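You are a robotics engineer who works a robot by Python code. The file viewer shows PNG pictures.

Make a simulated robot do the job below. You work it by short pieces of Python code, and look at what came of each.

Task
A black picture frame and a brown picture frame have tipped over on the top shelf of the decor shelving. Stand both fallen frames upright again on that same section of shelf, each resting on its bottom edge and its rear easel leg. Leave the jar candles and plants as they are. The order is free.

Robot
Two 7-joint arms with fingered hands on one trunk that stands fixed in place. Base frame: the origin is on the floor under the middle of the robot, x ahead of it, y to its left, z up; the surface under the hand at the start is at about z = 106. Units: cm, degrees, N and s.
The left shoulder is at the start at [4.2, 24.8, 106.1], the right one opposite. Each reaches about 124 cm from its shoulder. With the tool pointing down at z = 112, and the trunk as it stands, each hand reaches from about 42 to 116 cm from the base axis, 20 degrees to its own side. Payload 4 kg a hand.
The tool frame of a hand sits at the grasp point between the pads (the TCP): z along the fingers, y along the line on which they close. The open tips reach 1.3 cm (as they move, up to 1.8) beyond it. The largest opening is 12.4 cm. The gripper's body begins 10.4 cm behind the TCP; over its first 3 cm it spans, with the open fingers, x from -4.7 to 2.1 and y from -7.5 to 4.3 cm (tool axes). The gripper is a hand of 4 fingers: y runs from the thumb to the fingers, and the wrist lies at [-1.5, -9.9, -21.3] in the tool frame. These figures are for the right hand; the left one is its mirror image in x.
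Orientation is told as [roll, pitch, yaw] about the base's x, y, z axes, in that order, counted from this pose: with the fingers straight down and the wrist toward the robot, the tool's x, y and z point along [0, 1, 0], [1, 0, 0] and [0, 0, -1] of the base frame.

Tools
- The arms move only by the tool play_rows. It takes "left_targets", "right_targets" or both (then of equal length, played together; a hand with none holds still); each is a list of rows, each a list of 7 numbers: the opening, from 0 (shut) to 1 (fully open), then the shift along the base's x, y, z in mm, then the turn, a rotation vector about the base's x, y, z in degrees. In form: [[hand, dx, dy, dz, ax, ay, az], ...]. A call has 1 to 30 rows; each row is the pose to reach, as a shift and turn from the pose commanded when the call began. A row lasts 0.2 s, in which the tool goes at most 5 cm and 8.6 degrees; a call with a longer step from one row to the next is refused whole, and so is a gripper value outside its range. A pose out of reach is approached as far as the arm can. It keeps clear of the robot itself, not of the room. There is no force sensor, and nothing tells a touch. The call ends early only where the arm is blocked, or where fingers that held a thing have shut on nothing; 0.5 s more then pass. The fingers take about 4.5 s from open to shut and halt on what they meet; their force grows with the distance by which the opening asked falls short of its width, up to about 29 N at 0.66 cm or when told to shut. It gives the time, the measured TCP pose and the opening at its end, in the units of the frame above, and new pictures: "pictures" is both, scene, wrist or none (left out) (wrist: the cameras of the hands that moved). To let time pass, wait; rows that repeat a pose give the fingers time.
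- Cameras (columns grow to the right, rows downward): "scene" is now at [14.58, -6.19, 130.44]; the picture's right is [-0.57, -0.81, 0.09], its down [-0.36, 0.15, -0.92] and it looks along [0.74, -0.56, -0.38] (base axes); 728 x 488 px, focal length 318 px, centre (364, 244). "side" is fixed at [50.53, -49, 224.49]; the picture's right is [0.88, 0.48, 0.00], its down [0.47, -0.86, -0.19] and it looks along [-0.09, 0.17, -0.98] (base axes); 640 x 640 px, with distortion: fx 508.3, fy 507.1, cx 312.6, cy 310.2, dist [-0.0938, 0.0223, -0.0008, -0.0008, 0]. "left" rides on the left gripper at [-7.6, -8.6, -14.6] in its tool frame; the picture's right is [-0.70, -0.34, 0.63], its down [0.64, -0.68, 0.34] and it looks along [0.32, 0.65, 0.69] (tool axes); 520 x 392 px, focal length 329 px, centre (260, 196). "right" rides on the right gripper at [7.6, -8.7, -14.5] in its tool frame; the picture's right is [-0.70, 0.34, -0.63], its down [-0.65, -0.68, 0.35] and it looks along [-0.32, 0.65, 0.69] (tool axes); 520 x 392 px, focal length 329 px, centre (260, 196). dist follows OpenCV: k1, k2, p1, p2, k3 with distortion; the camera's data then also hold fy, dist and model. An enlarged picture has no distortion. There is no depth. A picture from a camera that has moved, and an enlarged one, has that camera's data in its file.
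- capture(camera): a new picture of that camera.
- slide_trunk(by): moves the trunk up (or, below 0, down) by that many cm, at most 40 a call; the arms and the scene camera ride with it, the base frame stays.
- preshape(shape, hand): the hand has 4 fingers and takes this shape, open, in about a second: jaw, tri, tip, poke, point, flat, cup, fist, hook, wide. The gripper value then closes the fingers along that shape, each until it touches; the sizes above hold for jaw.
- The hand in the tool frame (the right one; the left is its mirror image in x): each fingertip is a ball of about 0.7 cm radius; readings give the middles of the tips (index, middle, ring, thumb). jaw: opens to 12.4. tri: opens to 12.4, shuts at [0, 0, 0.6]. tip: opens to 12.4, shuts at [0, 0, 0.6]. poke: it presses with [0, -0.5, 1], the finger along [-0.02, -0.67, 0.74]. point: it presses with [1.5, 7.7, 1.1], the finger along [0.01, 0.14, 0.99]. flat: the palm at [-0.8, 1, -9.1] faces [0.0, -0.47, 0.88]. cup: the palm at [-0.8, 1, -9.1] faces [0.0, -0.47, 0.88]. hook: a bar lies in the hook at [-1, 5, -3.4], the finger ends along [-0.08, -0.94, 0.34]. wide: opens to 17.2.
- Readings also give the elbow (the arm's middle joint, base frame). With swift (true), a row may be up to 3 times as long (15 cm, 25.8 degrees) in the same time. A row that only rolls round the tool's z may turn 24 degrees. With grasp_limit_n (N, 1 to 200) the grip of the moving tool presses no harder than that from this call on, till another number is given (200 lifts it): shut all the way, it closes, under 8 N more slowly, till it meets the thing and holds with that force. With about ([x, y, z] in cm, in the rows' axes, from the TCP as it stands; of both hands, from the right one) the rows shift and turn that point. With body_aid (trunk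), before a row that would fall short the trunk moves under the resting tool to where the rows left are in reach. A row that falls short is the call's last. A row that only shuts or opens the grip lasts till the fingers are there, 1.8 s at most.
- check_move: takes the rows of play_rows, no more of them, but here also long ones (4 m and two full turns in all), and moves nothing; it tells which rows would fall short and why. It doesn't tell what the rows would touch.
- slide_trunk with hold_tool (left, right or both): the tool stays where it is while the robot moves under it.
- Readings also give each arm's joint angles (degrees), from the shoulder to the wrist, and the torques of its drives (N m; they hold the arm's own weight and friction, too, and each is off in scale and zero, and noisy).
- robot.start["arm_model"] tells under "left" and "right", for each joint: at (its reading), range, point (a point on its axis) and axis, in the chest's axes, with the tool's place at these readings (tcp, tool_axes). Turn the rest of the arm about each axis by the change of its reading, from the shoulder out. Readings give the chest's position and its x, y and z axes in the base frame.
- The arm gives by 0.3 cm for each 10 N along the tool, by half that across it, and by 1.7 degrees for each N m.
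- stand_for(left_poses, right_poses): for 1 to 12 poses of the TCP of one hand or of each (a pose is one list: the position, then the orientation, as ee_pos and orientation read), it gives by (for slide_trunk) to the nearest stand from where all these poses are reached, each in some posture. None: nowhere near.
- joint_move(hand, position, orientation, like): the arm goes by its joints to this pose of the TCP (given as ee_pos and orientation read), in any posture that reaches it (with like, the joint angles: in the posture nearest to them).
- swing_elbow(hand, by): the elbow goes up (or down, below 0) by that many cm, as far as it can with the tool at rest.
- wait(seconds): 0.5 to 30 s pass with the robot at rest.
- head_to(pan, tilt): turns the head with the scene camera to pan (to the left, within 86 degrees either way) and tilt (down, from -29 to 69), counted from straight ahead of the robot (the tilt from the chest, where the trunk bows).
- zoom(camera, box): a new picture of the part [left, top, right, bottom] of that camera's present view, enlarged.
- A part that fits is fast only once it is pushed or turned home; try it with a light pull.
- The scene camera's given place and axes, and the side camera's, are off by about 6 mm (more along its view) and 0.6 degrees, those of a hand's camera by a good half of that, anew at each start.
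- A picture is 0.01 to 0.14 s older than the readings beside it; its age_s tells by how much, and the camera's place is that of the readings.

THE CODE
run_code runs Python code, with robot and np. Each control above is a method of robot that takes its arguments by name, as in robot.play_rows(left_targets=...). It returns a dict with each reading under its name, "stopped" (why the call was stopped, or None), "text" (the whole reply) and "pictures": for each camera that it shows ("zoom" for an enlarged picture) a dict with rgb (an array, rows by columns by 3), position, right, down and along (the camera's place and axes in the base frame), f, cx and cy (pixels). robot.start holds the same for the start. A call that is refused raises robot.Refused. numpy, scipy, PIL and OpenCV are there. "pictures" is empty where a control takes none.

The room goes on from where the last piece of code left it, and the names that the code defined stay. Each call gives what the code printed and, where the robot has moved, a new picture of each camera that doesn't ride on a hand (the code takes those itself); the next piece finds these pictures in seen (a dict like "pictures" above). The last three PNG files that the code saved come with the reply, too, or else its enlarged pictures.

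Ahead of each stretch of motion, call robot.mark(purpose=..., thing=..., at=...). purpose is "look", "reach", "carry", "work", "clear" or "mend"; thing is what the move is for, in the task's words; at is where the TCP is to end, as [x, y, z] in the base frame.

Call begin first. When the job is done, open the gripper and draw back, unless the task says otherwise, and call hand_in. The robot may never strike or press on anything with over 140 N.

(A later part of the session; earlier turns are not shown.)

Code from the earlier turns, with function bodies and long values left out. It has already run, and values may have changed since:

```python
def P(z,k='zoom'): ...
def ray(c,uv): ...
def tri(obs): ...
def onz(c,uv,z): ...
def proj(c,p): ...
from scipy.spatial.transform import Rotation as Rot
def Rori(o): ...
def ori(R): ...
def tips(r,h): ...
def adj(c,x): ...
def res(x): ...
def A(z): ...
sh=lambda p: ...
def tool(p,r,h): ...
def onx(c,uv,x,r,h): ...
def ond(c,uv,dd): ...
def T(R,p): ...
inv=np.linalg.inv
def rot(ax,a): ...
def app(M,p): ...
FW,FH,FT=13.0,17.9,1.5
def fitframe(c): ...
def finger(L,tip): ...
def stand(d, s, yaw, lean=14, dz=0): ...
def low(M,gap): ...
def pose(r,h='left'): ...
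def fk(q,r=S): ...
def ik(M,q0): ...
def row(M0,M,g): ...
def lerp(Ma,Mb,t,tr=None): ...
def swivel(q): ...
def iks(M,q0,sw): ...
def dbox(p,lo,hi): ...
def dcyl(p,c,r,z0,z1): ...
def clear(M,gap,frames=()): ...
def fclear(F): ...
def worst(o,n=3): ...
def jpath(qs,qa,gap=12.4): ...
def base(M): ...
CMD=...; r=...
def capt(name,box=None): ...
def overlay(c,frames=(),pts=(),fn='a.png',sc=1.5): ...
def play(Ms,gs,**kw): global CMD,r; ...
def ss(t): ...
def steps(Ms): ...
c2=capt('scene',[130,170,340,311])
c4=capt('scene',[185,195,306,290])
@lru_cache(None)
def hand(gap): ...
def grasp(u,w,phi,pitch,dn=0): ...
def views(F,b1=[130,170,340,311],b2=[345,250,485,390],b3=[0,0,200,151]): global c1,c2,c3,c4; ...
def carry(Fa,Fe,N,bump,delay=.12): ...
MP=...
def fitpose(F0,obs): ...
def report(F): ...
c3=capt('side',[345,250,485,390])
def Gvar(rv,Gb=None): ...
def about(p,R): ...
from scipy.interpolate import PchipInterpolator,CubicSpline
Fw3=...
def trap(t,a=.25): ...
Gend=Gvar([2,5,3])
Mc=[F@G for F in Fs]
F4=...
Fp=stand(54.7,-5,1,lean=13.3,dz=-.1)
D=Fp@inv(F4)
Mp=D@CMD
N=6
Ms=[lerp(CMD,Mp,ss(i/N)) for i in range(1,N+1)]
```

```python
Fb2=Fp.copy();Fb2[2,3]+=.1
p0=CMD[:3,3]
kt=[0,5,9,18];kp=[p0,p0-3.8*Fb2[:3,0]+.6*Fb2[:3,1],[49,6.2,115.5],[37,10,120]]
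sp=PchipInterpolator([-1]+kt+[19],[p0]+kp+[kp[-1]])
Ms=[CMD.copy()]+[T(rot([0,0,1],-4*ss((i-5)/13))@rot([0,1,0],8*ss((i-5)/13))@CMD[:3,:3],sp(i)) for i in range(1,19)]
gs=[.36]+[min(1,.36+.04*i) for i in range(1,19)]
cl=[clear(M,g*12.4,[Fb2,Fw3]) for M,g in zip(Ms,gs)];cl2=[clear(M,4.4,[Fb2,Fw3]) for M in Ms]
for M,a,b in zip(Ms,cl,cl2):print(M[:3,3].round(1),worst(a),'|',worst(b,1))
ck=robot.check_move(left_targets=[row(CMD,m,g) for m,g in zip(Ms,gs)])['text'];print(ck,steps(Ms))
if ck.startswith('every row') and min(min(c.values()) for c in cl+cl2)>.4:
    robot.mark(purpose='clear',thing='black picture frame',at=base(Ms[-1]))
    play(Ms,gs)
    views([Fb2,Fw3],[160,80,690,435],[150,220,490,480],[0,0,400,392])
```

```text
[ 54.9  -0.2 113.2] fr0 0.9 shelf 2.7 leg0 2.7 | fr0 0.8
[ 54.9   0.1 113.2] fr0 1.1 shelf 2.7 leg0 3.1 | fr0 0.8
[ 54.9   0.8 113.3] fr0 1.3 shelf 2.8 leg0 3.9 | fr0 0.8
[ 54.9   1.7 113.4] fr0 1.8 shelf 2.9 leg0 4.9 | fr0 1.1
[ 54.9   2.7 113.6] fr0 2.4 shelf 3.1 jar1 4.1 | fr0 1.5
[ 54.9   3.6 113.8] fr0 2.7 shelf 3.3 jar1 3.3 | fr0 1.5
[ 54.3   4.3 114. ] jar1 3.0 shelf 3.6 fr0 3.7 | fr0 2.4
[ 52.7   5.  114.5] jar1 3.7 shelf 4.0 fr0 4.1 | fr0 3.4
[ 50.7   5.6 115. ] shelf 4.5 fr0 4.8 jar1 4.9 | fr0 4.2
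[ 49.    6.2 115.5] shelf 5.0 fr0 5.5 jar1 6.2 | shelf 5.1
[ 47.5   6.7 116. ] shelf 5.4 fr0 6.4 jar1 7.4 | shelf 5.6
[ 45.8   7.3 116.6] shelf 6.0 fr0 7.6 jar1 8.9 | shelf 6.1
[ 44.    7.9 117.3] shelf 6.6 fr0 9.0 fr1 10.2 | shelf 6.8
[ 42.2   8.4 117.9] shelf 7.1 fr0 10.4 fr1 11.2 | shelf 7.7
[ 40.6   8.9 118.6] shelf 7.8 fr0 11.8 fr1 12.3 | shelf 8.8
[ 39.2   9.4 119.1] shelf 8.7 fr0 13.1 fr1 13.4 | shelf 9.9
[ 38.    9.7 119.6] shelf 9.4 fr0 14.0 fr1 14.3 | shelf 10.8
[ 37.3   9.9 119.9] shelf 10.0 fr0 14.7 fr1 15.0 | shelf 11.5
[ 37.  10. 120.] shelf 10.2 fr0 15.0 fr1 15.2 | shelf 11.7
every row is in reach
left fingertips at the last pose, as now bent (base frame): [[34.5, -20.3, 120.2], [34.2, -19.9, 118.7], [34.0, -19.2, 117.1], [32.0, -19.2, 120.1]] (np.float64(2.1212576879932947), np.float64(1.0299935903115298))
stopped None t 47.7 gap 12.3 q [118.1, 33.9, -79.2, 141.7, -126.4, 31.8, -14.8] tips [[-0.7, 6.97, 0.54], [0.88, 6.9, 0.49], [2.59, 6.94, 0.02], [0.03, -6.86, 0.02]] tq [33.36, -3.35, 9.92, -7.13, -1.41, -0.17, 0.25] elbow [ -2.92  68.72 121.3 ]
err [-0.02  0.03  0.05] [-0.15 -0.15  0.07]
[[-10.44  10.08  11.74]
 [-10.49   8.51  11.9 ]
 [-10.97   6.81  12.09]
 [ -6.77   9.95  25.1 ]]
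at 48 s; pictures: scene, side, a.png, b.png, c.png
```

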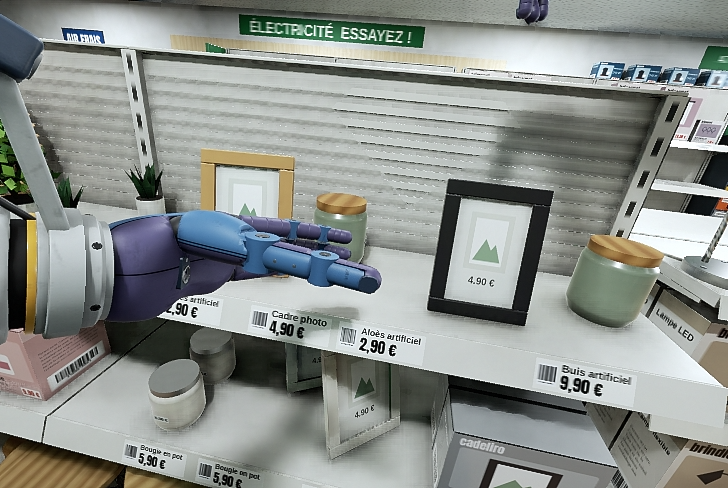

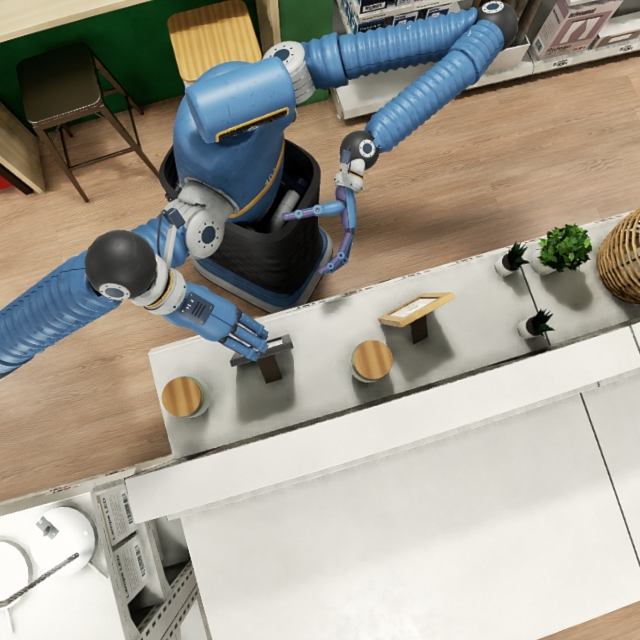

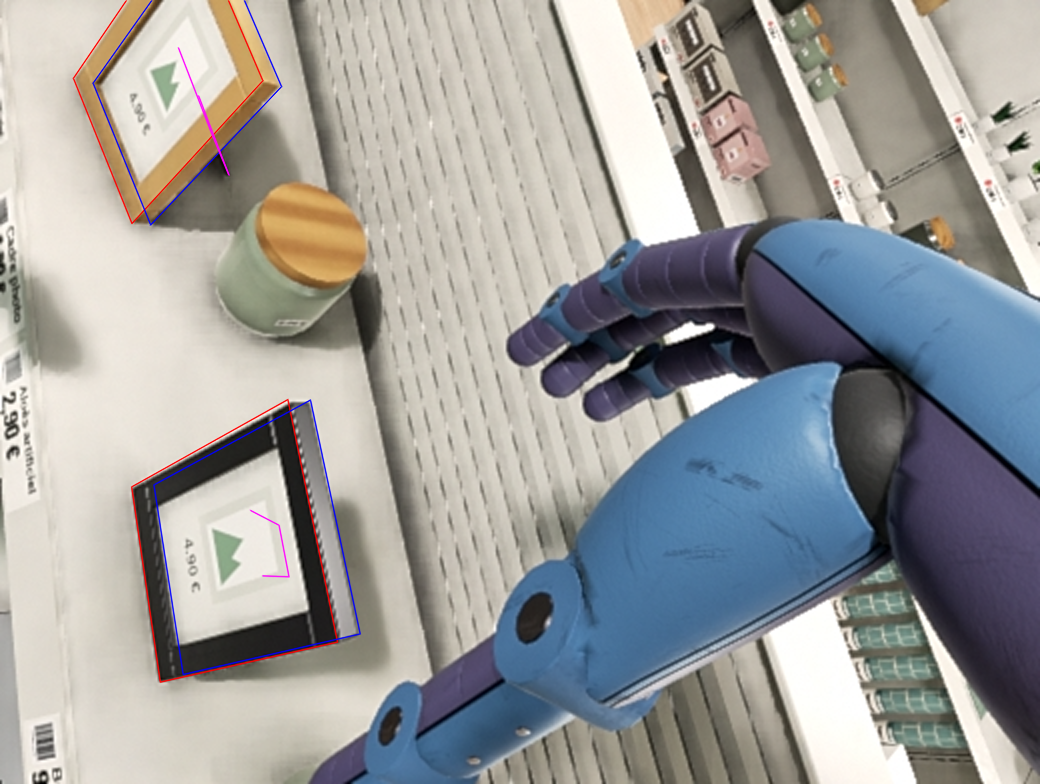

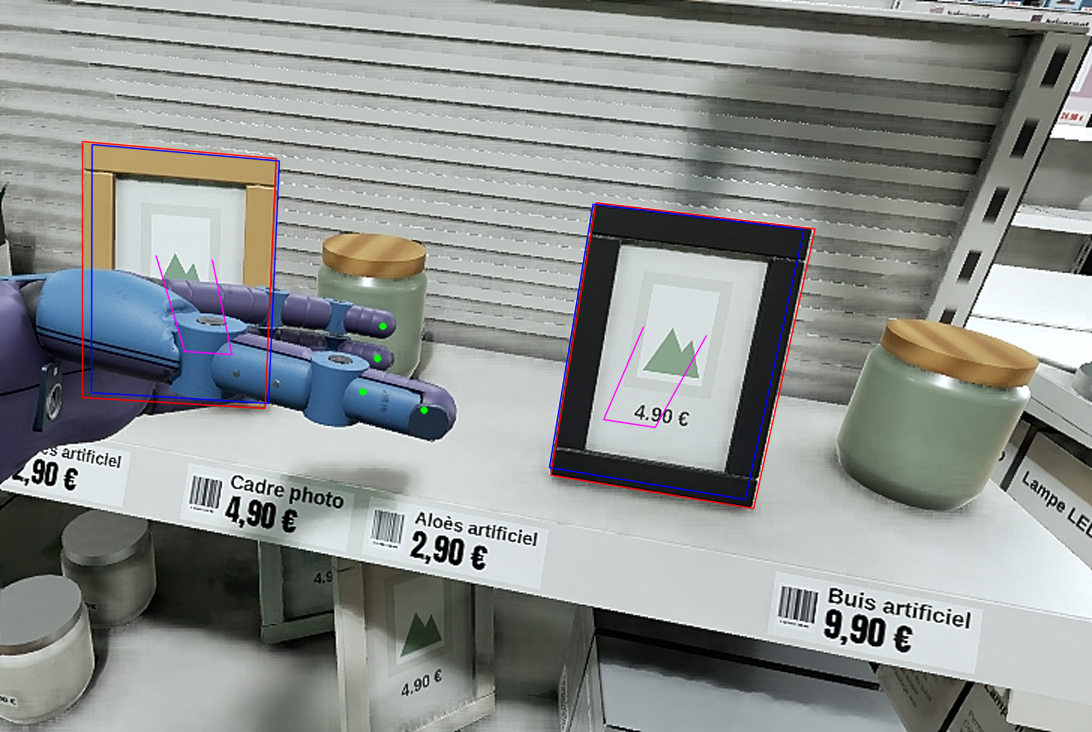

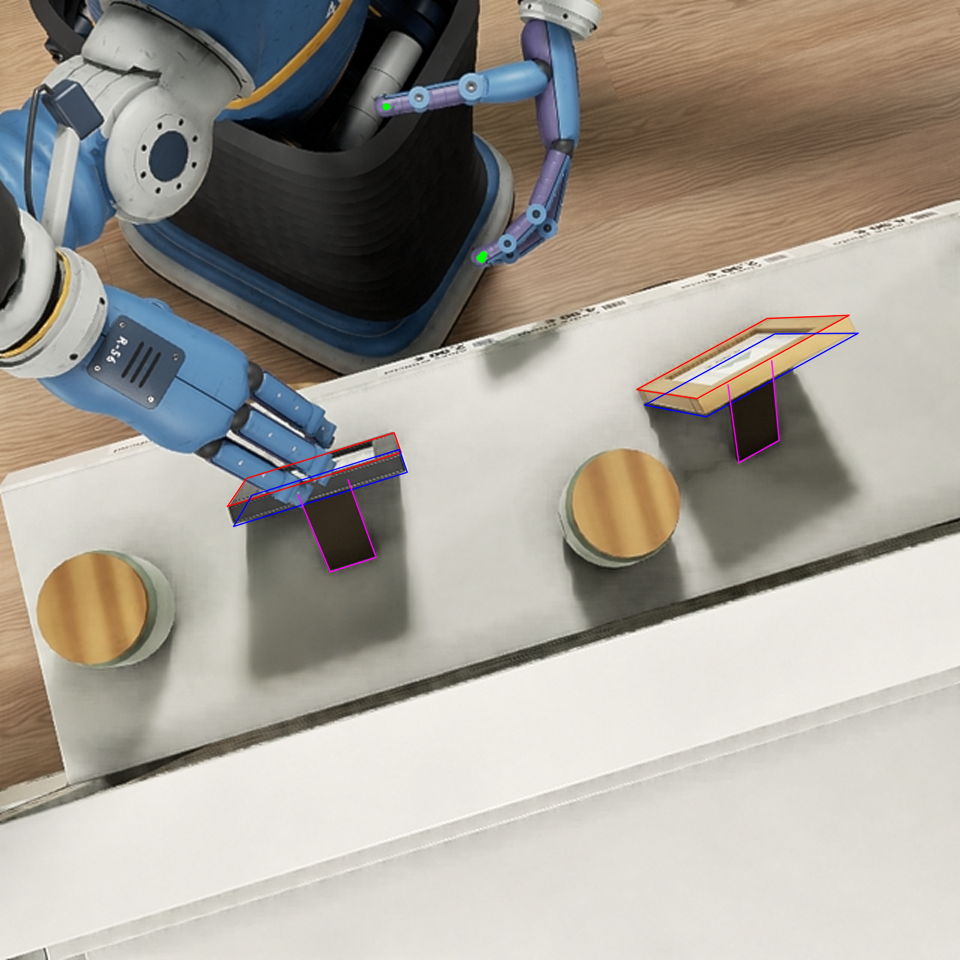

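Request:
hand_in()

```text
Handed in.
```

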